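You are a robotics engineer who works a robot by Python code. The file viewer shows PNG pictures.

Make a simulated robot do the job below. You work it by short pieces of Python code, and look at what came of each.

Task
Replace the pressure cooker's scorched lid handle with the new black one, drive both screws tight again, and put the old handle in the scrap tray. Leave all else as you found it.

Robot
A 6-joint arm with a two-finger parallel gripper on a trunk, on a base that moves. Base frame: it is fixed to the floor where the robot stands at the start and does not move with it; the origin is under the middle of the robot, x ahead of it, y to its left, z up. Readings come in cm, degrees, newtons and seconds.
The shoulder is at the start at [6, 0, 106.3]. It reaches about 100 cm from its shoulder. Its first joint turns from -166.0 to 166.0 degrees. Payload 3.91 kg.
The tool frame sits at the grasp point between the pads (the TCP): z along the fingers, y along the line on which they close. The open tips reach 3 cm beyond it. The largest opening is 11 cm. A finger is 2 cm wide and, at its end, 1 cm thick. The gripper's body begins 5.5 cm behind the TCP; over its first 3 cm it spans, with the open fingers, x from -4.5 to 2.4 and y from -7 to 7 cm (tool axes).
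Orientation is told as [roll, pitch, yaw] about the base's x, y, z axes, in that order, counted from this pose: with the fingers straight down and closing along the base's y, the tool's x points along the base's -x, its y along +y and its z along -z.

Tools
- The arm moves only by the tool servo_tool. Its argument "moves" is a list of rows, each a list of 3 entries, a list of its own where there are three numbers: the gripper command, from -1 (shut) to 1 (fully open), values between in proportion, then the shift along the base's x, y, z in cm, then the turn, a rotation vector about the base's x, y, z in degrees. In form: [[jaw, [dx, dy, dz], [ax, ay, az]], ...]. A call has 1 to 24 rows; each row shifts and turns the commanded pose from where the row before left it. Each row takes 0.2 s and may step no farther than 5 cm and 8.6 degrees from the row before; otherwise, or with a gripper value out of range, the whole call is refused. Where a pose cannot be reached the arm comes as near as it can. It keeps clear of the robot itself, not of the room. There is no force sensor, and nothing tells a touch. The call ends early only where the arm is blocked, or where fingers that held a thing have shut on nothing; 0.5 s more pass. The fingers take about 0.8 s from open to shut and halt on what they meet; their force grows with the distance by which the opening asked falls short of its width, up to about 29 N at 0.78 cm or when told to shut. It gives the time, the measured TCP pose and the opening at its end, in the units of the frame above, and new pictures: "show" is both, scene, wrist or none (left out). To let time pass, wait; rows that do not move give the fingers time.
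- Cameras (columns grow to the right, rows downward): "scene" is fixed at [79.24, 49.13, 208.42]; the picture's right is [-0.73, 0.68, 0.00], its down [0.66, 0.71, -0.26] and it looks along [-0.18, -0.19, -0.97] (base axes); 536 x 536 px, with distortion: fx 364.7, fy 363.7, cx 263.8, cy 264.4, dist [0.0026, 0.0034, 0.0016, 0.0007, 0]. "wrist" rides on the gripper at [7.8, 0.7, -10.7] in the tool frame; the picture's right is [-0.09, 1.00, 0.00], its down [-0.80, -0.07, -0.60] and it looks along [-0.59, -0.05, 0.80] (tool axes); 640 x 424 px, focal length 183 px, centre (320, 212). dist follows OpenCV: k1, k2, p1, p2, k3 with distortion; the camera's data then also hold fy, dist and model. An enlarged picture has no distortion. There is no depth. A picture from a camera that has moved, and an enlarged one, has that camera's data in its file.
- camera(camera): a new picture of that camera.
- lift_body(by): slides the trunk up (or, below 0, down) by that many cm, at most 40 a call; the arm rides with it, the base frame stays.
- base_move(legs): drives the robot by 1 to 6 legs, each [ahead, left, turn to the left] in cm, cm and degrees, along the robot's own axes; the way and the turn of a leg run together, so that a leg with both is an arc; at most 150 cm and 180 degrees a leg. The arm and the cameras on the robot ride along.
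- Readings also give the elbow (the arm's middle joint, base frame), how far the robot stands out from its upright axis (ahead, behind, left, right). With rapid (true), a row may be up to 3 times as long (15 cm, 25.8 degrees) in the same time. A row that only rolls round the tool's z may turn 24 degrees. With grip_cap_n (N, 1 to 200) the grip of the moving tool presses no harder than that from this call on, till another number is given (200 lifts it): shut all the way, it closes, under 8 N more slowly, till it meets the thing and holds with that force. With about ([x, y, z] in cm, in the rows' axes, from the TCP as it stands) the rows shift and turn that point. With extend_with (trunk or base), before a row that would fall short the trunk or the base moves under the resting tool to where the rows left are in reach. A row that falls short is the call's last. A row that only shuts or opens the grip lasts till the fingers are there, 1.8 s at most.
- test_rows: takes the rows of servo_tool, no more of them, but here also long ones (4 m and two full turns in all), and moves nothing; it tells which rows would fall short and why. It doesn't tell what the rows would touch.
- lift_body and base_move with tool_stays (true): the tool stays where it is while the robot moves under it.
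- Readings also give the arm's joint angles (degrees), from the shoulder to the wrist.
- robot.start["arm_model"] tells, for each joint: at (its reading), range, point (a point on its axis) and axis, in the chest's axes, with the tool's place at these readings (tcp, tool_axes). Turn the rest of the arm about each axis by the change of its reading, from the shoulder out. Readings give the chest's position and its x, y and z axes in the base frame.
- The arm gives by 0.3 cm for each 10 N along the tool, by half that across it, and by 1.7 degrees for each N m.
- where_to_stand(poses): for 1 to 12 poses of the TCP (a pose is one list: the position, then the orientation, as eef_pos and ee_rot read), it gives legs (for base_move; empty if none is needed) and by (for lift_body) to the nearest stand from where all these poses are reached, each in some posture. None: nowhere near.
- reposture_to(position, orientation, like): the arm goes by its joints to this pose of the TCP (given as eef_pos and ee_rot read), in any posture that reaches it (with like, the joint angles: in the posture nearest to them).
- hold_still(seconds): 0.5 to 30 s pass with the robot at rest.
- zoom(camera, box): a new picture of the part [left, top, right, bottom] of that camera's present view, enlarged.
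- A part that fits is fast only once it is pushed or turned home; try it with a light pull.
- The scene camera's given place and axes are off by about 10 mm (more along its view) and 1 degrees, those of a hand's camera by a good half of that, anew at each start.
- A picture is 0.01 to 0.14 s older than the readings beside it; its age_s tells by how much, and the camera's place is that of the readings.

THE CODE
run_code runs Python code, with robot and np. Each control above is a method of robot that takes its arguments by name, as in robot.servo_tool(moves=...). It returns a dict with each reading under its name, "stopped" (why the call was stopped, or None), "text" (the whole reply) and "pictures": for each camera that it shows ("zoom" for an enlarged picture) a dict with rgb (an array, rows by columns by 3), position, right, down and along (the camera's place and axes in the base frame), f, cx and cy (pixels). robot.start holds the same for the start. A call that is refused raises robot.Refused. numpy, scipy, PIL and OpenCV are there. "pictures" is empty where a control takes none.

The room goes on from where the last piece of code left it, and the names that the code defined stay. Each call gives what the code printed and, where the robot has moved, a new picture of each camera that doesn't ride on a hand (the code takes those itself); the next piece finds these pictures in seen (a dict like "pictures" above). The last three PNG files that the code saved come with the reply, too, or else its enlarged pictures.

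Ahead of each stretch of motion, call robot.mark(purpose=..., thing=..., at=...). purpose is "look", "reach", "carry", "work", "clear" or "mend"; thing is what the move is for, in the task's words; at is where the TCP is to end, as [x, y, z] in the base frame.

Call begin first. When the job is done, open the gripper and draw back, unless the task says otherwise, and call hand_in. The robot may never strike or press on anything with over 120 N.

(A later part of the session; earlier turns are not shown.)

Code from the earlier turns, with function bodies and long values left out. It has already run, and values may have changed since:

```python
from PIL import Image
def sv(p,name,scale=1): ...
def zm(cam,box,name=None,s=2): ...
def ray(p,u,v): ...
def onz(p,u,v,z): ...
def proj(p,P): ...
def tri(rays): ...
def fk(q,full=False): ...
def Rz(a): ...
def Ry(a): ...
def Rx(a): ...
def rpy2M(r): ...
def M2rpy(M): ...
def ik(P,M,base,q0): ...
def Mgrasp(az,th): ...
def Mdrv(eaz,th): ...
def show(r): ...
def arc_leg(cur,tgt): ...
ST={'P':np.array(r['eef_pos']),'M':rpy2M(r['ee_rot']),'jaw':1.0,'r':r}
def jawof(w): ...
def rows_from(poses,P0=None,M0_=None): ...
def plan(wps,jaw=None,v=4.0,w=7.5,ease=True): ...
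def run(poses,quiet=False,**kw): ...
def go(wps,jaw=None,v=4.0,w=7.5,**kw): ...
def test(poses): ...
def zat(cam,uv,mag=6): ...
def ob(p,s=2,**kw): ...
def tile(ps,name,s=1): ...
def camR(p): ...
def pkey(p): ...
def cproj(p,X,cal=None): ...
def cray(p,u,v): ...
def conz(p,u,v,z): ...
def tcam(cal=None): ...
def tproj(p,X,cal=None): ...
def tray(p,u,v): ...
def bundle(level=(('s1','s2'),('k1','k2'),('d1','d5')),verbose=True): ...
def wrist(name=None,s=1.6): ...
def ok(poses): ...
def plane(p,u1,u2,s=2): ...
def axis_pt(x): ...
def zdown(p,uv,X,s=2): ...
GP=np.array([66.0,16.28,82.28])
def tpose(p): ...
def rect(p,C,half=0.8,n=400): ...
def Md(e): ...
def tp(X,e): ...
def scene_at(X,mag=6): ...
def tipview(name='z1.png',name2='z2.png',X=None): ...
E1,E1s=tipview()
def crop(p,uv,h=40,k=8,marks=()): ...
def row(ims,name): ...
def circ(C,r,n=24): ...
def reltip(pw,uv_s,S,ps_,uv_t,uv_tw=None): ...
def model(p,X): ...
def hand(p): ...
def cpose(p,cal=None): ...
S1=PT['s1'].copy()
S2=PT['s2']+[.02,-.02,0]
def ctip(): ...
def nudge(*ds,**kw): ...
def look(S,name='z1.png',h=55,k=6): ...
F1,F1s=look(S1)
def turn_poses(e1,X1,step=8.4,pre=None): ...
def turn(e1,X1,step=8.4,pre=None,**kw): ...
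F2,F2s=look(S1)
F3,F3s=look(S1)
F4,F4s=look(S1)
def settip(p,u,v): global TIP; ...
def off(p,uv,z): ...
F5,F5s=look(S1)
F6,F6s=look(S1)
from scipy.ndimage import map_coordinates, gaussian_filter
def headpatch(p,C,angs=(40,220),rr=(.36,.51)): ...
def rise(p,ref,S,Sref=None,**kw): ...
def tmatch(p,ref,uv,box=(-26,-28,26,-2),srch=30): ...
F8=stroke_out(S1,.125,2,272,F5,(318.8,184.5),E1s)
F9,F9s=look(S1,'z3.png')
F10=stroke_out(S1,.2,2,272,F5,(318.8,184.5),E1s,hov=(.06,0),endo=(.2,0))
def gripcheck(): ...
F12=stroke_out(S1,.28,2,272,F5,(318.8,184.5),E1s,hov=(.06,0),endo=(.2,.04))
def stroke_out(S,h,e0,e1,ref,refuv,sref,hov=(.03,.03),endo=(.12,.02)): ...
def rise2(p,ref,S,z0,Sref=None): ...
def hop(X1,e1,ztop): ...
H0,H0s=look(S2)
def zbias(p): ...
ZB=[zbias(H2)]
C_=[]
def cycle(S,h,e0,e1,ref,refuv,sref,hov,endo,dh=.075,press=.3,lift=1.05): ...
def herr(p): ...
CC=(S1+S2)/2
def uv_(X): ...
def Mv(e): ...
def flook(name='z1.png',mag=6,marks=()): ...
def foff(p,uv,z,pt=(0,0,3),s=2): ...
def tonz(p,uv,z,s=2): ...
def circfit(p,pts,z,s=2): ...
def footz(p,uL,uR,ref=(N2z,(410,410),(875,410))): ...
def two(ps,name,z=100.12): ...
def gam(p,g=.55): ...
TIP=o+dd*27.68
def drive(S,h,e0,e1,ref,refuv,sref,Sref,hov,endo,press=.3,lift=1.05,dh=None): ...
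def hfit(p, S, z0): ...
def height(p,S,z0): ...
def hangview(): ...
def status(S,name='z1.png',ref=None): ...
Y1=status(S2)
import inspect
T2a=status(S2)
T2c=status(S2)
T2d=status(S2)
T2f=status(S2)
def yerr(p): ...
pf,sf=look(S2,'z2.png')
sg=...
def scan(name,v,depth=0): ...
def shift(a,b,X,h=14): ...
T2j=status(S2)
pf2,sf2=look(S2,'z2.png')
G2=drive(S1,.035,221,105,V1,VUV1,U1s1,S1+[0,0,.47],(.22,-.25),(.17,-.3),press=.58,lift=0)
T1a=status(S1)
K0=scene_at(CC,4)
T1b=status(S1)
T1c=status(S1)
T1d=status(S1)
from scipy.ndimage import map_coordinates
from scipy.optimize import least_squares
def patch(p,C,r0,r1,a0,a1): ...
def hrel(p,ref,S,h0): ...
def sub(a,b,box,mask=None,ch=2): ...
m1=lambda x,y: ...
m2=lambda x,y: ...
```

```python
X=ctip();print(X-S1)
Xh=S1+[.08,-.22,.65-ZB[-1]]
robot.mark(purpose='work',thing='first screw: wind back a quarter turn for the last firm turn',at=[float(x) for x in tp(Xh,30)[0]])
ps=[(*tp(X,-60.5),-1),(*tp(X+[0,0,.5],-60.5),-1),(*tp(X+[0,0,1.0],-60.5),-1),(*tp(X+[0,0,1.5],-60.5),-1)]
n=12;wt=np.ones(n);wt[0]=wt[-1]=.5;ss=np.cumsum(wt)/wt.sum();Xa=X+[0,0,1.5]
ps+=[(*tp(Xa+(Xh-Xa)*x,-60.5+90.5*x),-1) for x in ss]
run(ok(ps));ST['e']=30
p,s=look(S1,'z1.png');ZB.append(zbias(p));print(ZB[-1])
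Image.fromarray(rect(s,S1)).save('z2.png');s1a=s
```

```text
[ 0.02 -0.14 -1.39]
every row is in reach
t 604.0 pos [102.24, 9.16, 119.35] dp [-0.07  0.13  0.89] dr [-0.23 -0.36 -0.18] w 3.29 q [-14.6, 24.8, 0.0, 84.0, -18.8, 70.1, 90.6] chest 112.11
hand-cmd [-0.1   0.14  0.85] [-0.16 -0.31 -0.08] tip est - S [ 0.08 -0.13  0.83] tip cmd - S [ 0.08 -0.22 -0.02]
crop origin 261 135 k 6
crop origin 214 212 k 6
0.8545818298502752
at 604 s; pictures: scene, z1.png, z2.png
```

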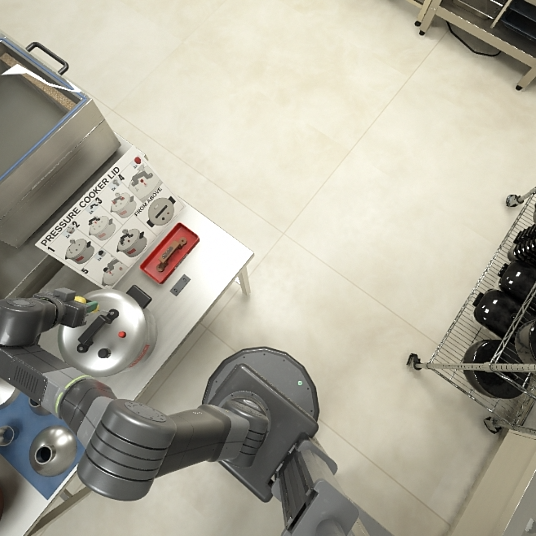

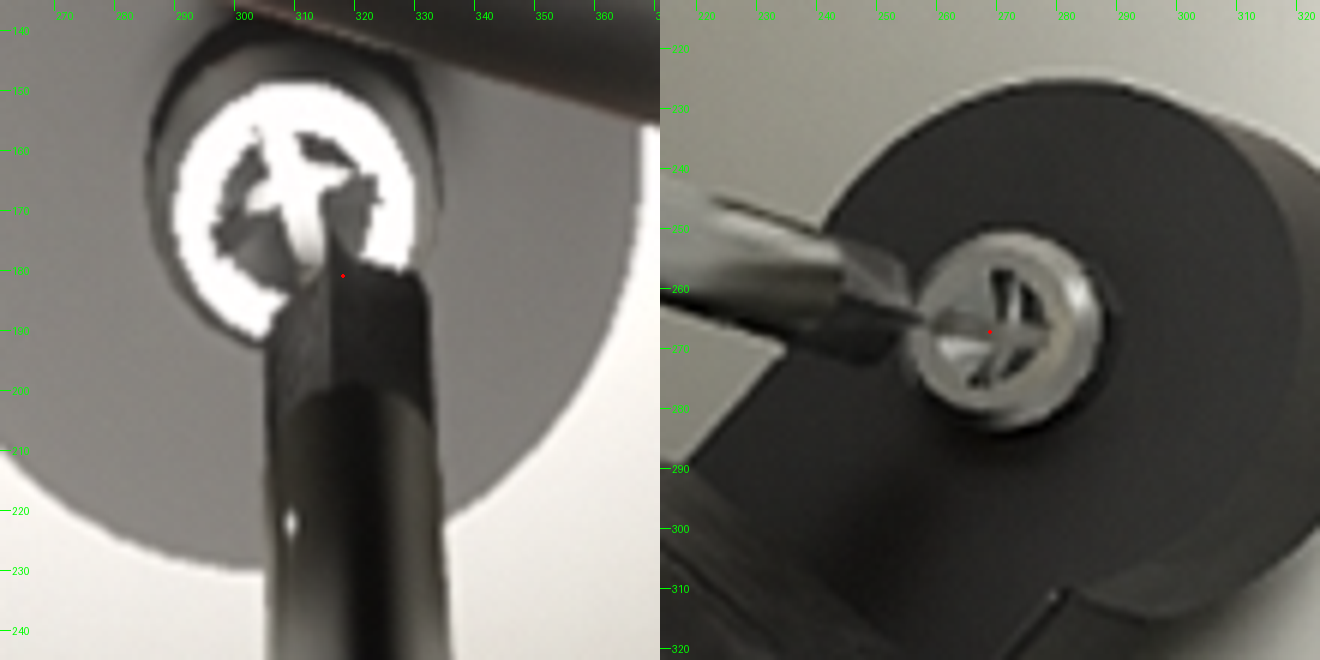

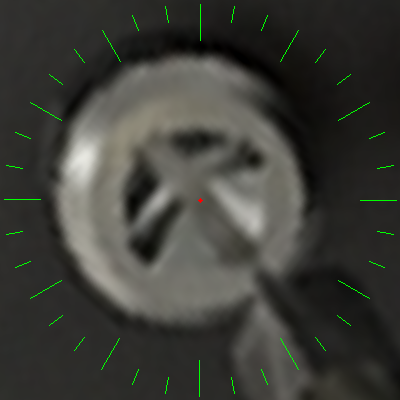

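```python
d=off(p,(310,170.3),S1[2])
dz=-d[2]-.15-.58
X=ctip()+np.array([-d[0],-d[1],0])*.9
robot.mark(purpose='work',thing='first screw: last firm turn',at=[float(x) for x in tp(X+[0,0,dz],14)[0]])
ps=[(*tp(X+[0,0,dz*.3],30),-1),(*tp(X+[0,0,dz*.7],30),-1),(*tp(X+[0,0,dz],30),-1),(*tp(X+[0,0,dz],25),-1),(*tp(X+[0,0,dz],19),-1),(*tp(X+[0,0,dz],14),-1)]
run(ok(ps));ST['e']=14
T1e=status(S1)
K1=scene_at(CC,4);print('button',shift(K0,K1,[103.57,15.85,100.88],22))
```

```text
tip - target [ 0.19 -0.09  0.83] target [101.87   9.08 100.54]
every row is in reach
t 605.8 pos [102.28, 9.25, 118.33] dp [0.11 0.22 1.43] dr [-0.3   0.02  1.99] w 3.29 q [-14.7, 27.2, 0.0, 82.5, -18.8, 73.5, 104.2] chest 112.12
e 14 hand-cmd [0.03 0.23 1.38] [-0.38  0.09  1.97] tip est - S [-0.08 -0.04 -0.2 ] height -0.035 w 3.29
crop origin 277 150 k 6
crop origin 229 227 k 6
button (array([0., 0.]), 1.0)
at 606 s; pictures: scene, z1.png
```

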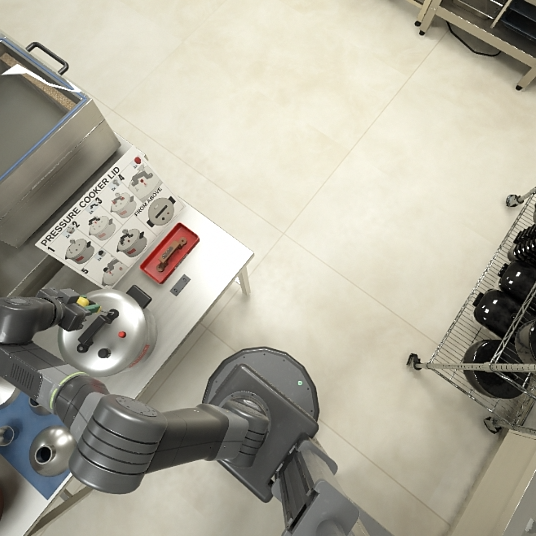

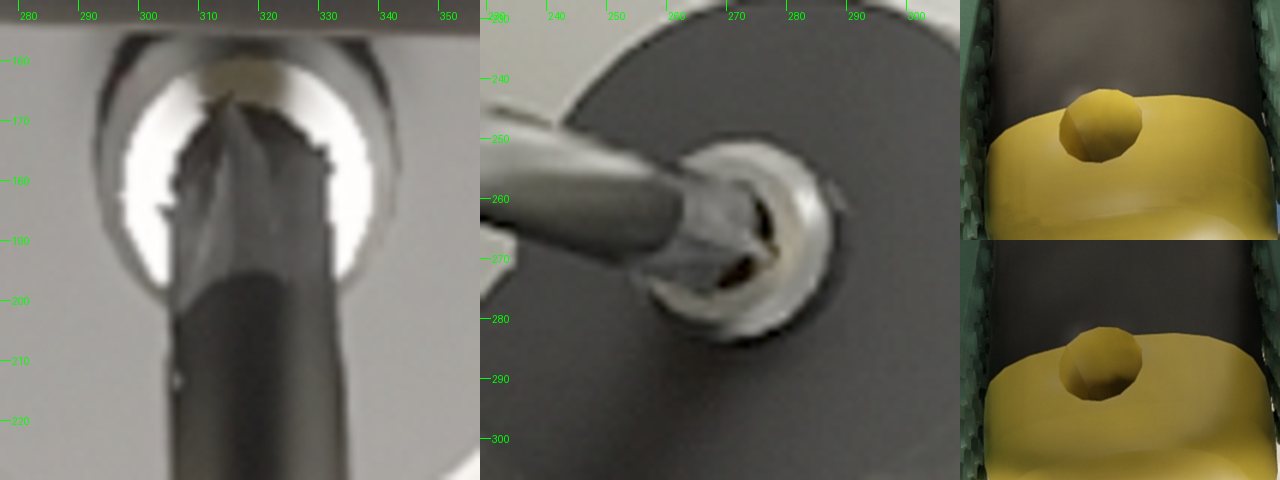

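```python
settip(T1e[0],318,177.5)
for th in (21,22.4,23.5,28):
    print(th,np.array(GP)+Mgrasp(9.67,th)@TIP)
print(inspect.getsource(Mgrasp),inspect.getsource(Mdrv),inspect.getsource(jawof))
X=ctip()
sv0={k:ST[k] for k in ('P','M')}
pre=[(*tp(X,18.5),-1),(*tp(X+[0,0,.6],18.5),-1),(*tp(X+[0,0,1.5],18.5),-1)]
ST['P'],ST['M']=pre[-1][0],pre[-1][1]
ps=plan([tp(X+[-.3,.2,6.2],18.5),tp([98,14.5,106],18),([82,14.5,112],Mdrv(15,-42)),([67.5,16.4,91],Mgrasp(9.67,28)),(np.array(GP)+[0,0,1.0],Mgrasp(9.67,22.4))],w=8.2)
ST.update(sv0)
BK=pre+ps
for P_,M_,j in BK: print(np.round(P_,1),np.round(P_+M_@TIP,1))
ok(BK)
q=scene_at([76,15,81],3.5);Image.fromarray(q['rgb']).save('z1.png');print(cproj(q,[83.5,19.25,80.44]),cproj(q,[64.74,16.35,83.12]))
```

```text
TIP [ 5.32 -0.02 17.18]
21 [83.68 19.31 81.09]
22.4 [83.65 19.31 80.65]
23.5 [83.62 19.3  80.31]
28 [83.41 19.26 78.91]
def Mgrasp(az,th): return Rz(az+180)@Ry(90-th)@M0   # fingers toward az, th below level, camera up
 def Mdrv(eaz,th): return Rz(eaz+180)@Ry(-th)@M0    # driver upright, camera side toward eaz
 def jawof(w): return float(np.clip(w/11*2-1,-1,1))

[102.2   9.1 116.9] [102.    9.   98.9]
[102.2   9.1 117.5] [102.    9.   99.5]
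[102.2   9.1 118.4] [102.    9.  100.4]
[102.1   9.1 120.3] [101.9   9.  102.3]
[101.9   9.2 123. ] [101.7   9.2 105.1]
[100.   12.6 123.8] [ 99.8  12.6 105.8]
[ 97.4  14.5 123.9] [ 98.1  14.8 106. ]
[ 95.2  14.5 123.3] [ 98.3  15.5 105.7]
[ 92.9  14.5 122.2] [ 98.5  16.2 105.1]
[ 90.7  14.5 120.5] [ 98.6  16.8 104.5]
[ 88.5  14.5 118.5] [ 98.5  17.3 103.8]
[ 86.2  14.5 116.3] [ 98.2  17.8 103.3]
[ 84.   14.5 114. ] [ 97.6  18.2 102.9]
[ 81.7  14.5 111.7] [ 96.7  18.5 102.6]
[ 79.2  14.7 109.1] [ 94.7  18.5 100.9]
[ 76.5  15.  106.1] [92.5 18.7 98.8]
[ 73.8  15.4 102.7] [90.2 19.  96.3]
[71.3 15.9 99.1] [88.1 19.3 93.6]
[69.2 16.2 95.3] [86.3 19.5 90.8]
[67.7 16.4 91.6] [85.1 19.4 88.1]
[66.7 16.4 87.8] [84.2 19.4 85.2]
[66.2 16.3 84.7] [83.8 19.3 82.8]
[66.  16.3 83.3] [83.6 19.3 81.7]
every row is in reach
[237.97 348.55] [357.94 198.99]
at 606 s; pictures: scene, z1.png
```

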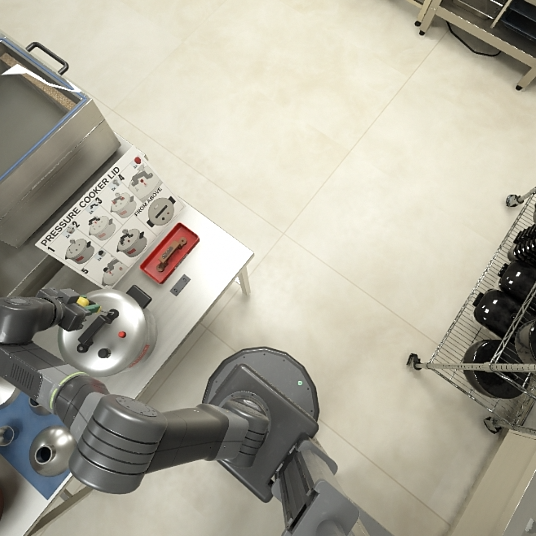

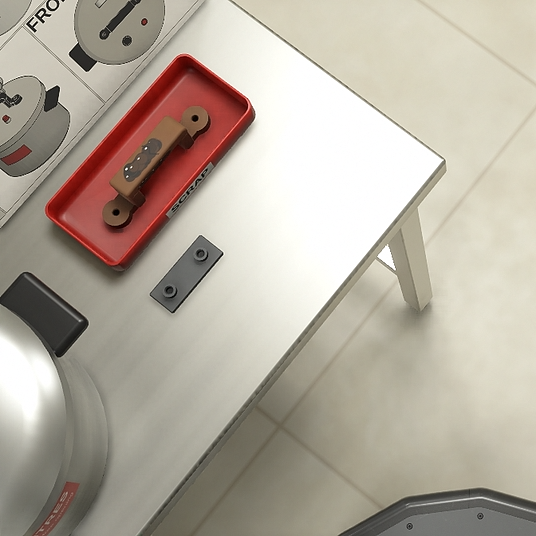

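```python
robot.mark(purpose='carry',thing='screwdriver back to its place',at=[66,16.28,82.28])
run(BK)
pw=wrist();herr(pw);P,M=hand(pw);print('tip',P+M@TIP)
q=scene_at([74,17,81],5)
row([Image.fromarray(pw['rgb']),Image.fromarray(q['rgb'])],'z1.png')
a=scene_at(S1,9);b=scene_at(S2,9)
row([Image.fromarray(rect(a,S1)),Image.fromarray(rect(b,S2)),Image.fromarray(scene_at(CC,5)['rgb'])],'z2.png')
```

```text
t 611.5 pos [65.99, 16.35, 84.11] dp [-0.01  0.07  0.83] dr [-0.2   0.47 -0.45] w 3.29 q [51.4, 83.1, 0.0, 46.8, 37.3, 107.4, 30.1] chest 112.02
hand [65.98 16.39 84.04] hand-cmd [-0.02  0.11  0.76] [-0.17  0.4  -0.34]
tip [83.63 19.3  82.29]
at 612 s; pictures: scene, z1.png, z2.png
```

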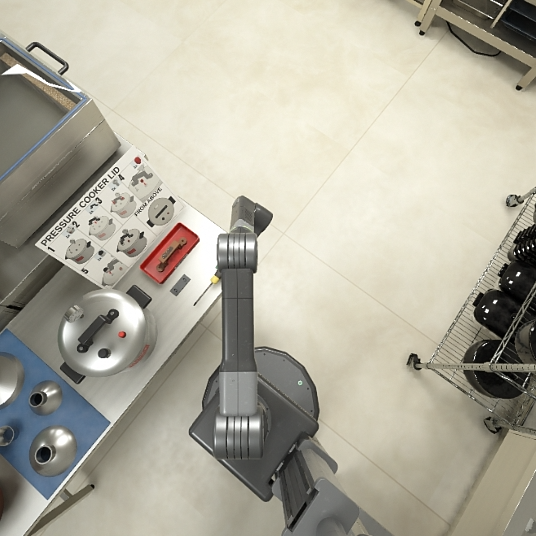

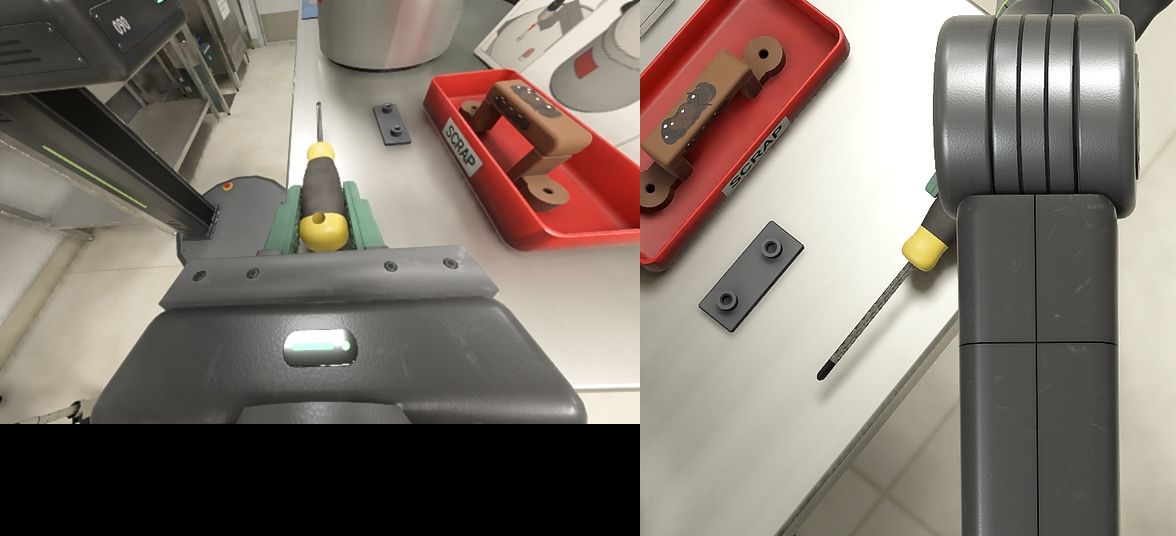

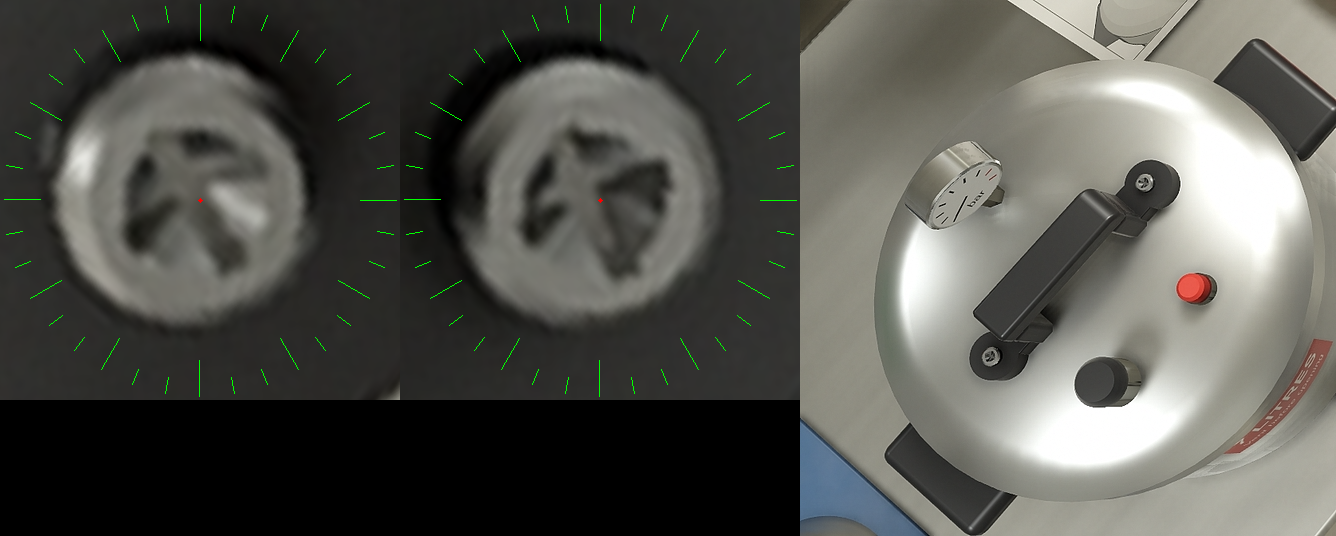

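```python
r=nudge([0,-.06,-1.0],[0,-.03,-.6],[0,0,-.26])
pw=wrist();P,M=herr(pw);print('tip',P+M@TIP)
if 82.05<P[2]<82.36:
    robot.mark(purpose='clear',thing='screwdriver',at=[66,16.28,82.25])
    run([(ST['P'],ST['M'],jawof(w)) for w in (3.0,3.4,4.4,4.4)])
pw=wrist();q=scene_at([74,17,81],5)
row([Image.fromarray(pw['rgb']),Image.fromarray(q['rgb'])],'z1.png')
```

```text
t 612.4 pos [66.01, 16.31, 82.22] dp [0.01 0.12 0.8 ] dr [-0.2   0.47 -0.35] w 3.29 q [51.4, 85.3, 0.0, 45.3, 37.2, 107.0, 29.7] chest 112.02
hand [65.94 16.3  82.29] hand-cmd [-0.06  0.11  0.87] [-0.18  0.39 -0.45]
tip [83.61 19.19 80.54]
t 613.6 pos [65.95, 16.25, 82.2] dp [-0.05  0.06  0.78] dr [-0.26  0.16 -0.42] w 4.39 q [51.5, 85.4, 0.0, 45.1, 37.3, 107.1, 29.6] chest 112.02
at 614 s; pictures: scene, z1.png
```

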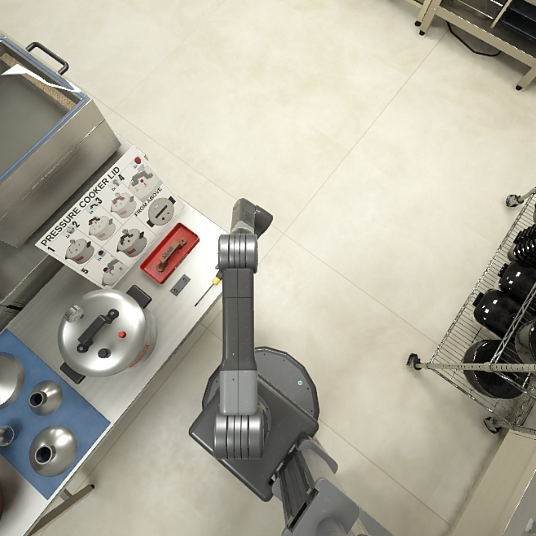

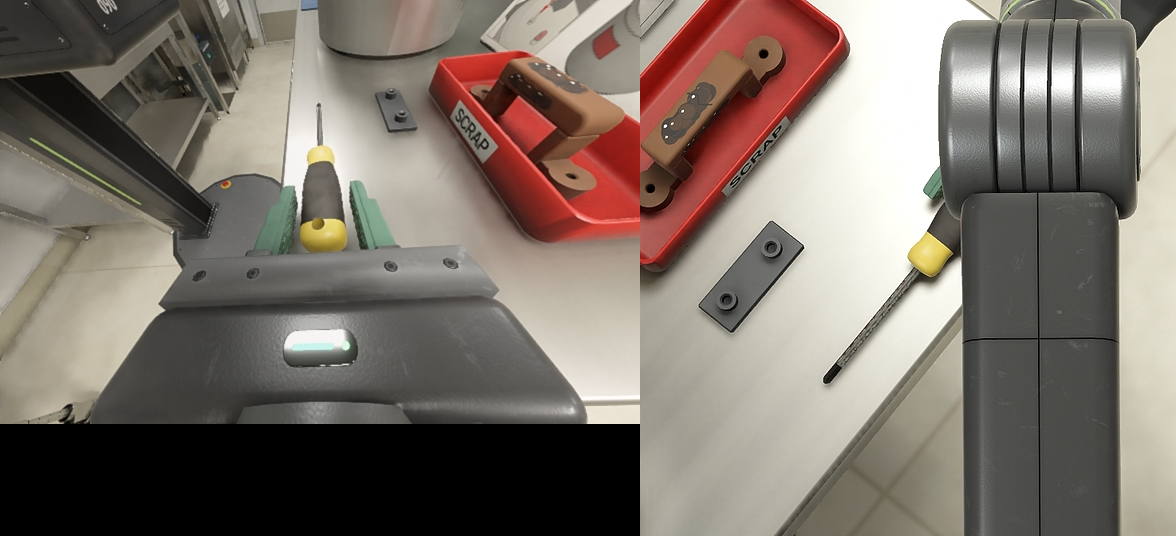

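```python
robot.mark(purpose='clear',thing='screwdriver',at=[62.5,17,104])
ps=plan([([66,16.25,88],Mgrasp(9.67,26)),([62.5,17,104],Mgrasp(9.67,38))],jawof(4.4))
n=len(ps);ps=[(P_,M_,jawof(4.4)+(1-jawof(4.4))*float(np.clip((P_[2]-84)/12,0,1))) for P_,M_,j in ps]
run(ok(ps))
pw=wrist();q=scene_at([74,12,81],3.5);q2=scene_at(CC,4)
row([Image.fromarray(pw['rgb']),Image.fromarray(q['rgb']),Image.fromarray(q2['rgb'])],'z1.png')
row([Image.fromarray(robot.start['pictures']['scene']['rgb']),Image.fromarray(robot.camera(camera='scene')['pictures']['scene']['rgb'])],'z2.png')
print(cproj(q,[83.5,19.25,80.44]))
```

```text
every row is in reach
t 615.5 pos [62.56, 17.11, 104.77] dp [0.06 0.11 0.77] dr [-0.21 -0.24 -0.29] w 10.97 q [52.4, 57.8, 0.0, 55.1, 31.1, 109.4, 36.6] chest 112.02
[241.47 383.55]
at 615 s; pictures: scene, z1.png, z2.png
```

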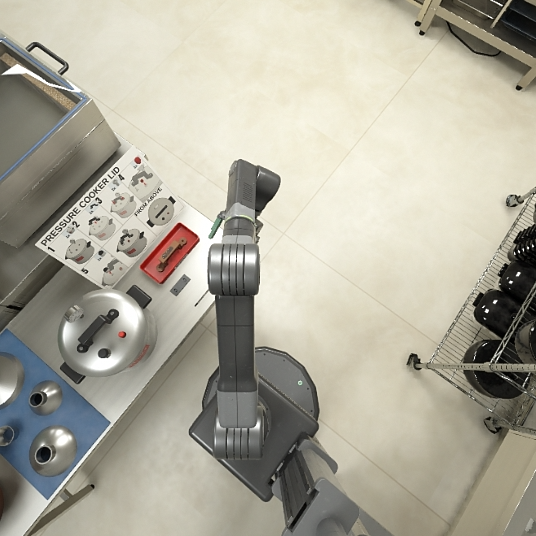

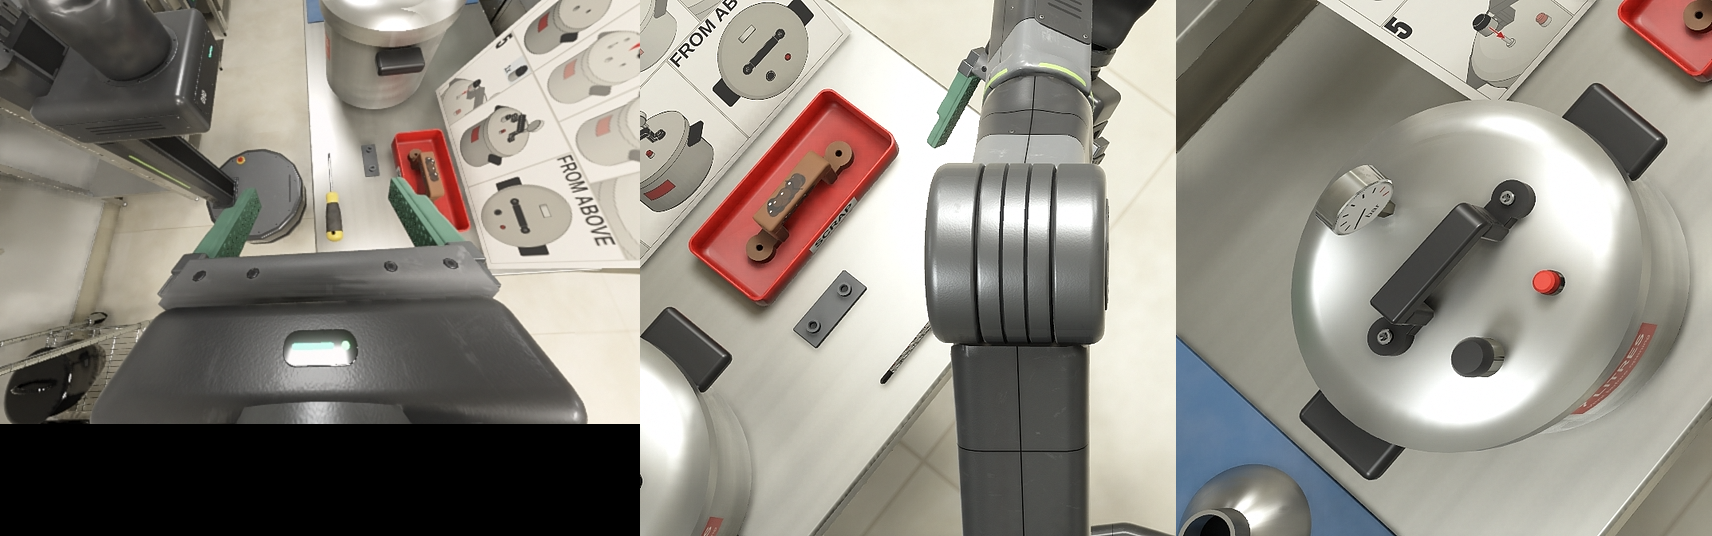

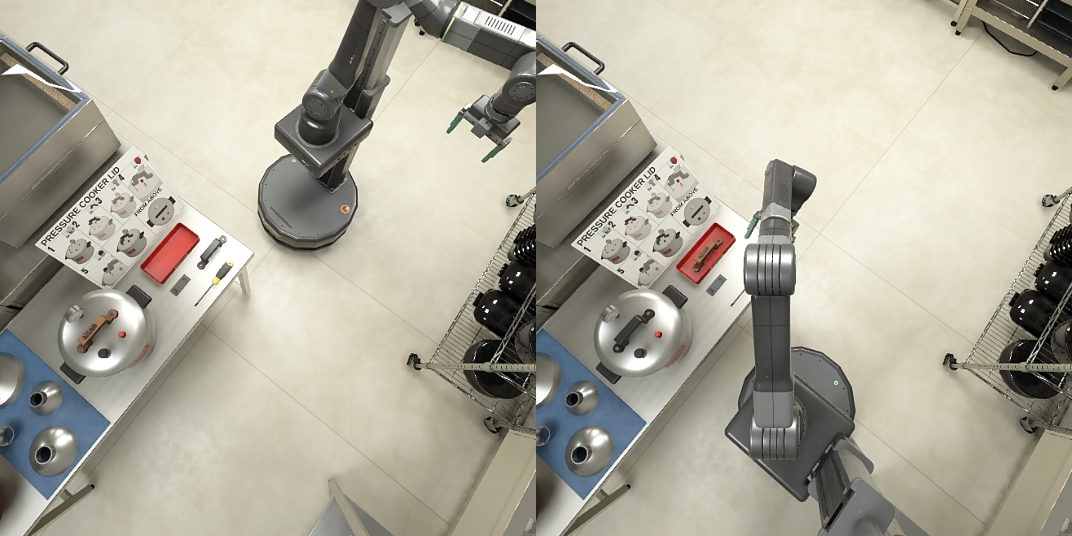

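Request:
hand_in()

```text
Handed in.
```

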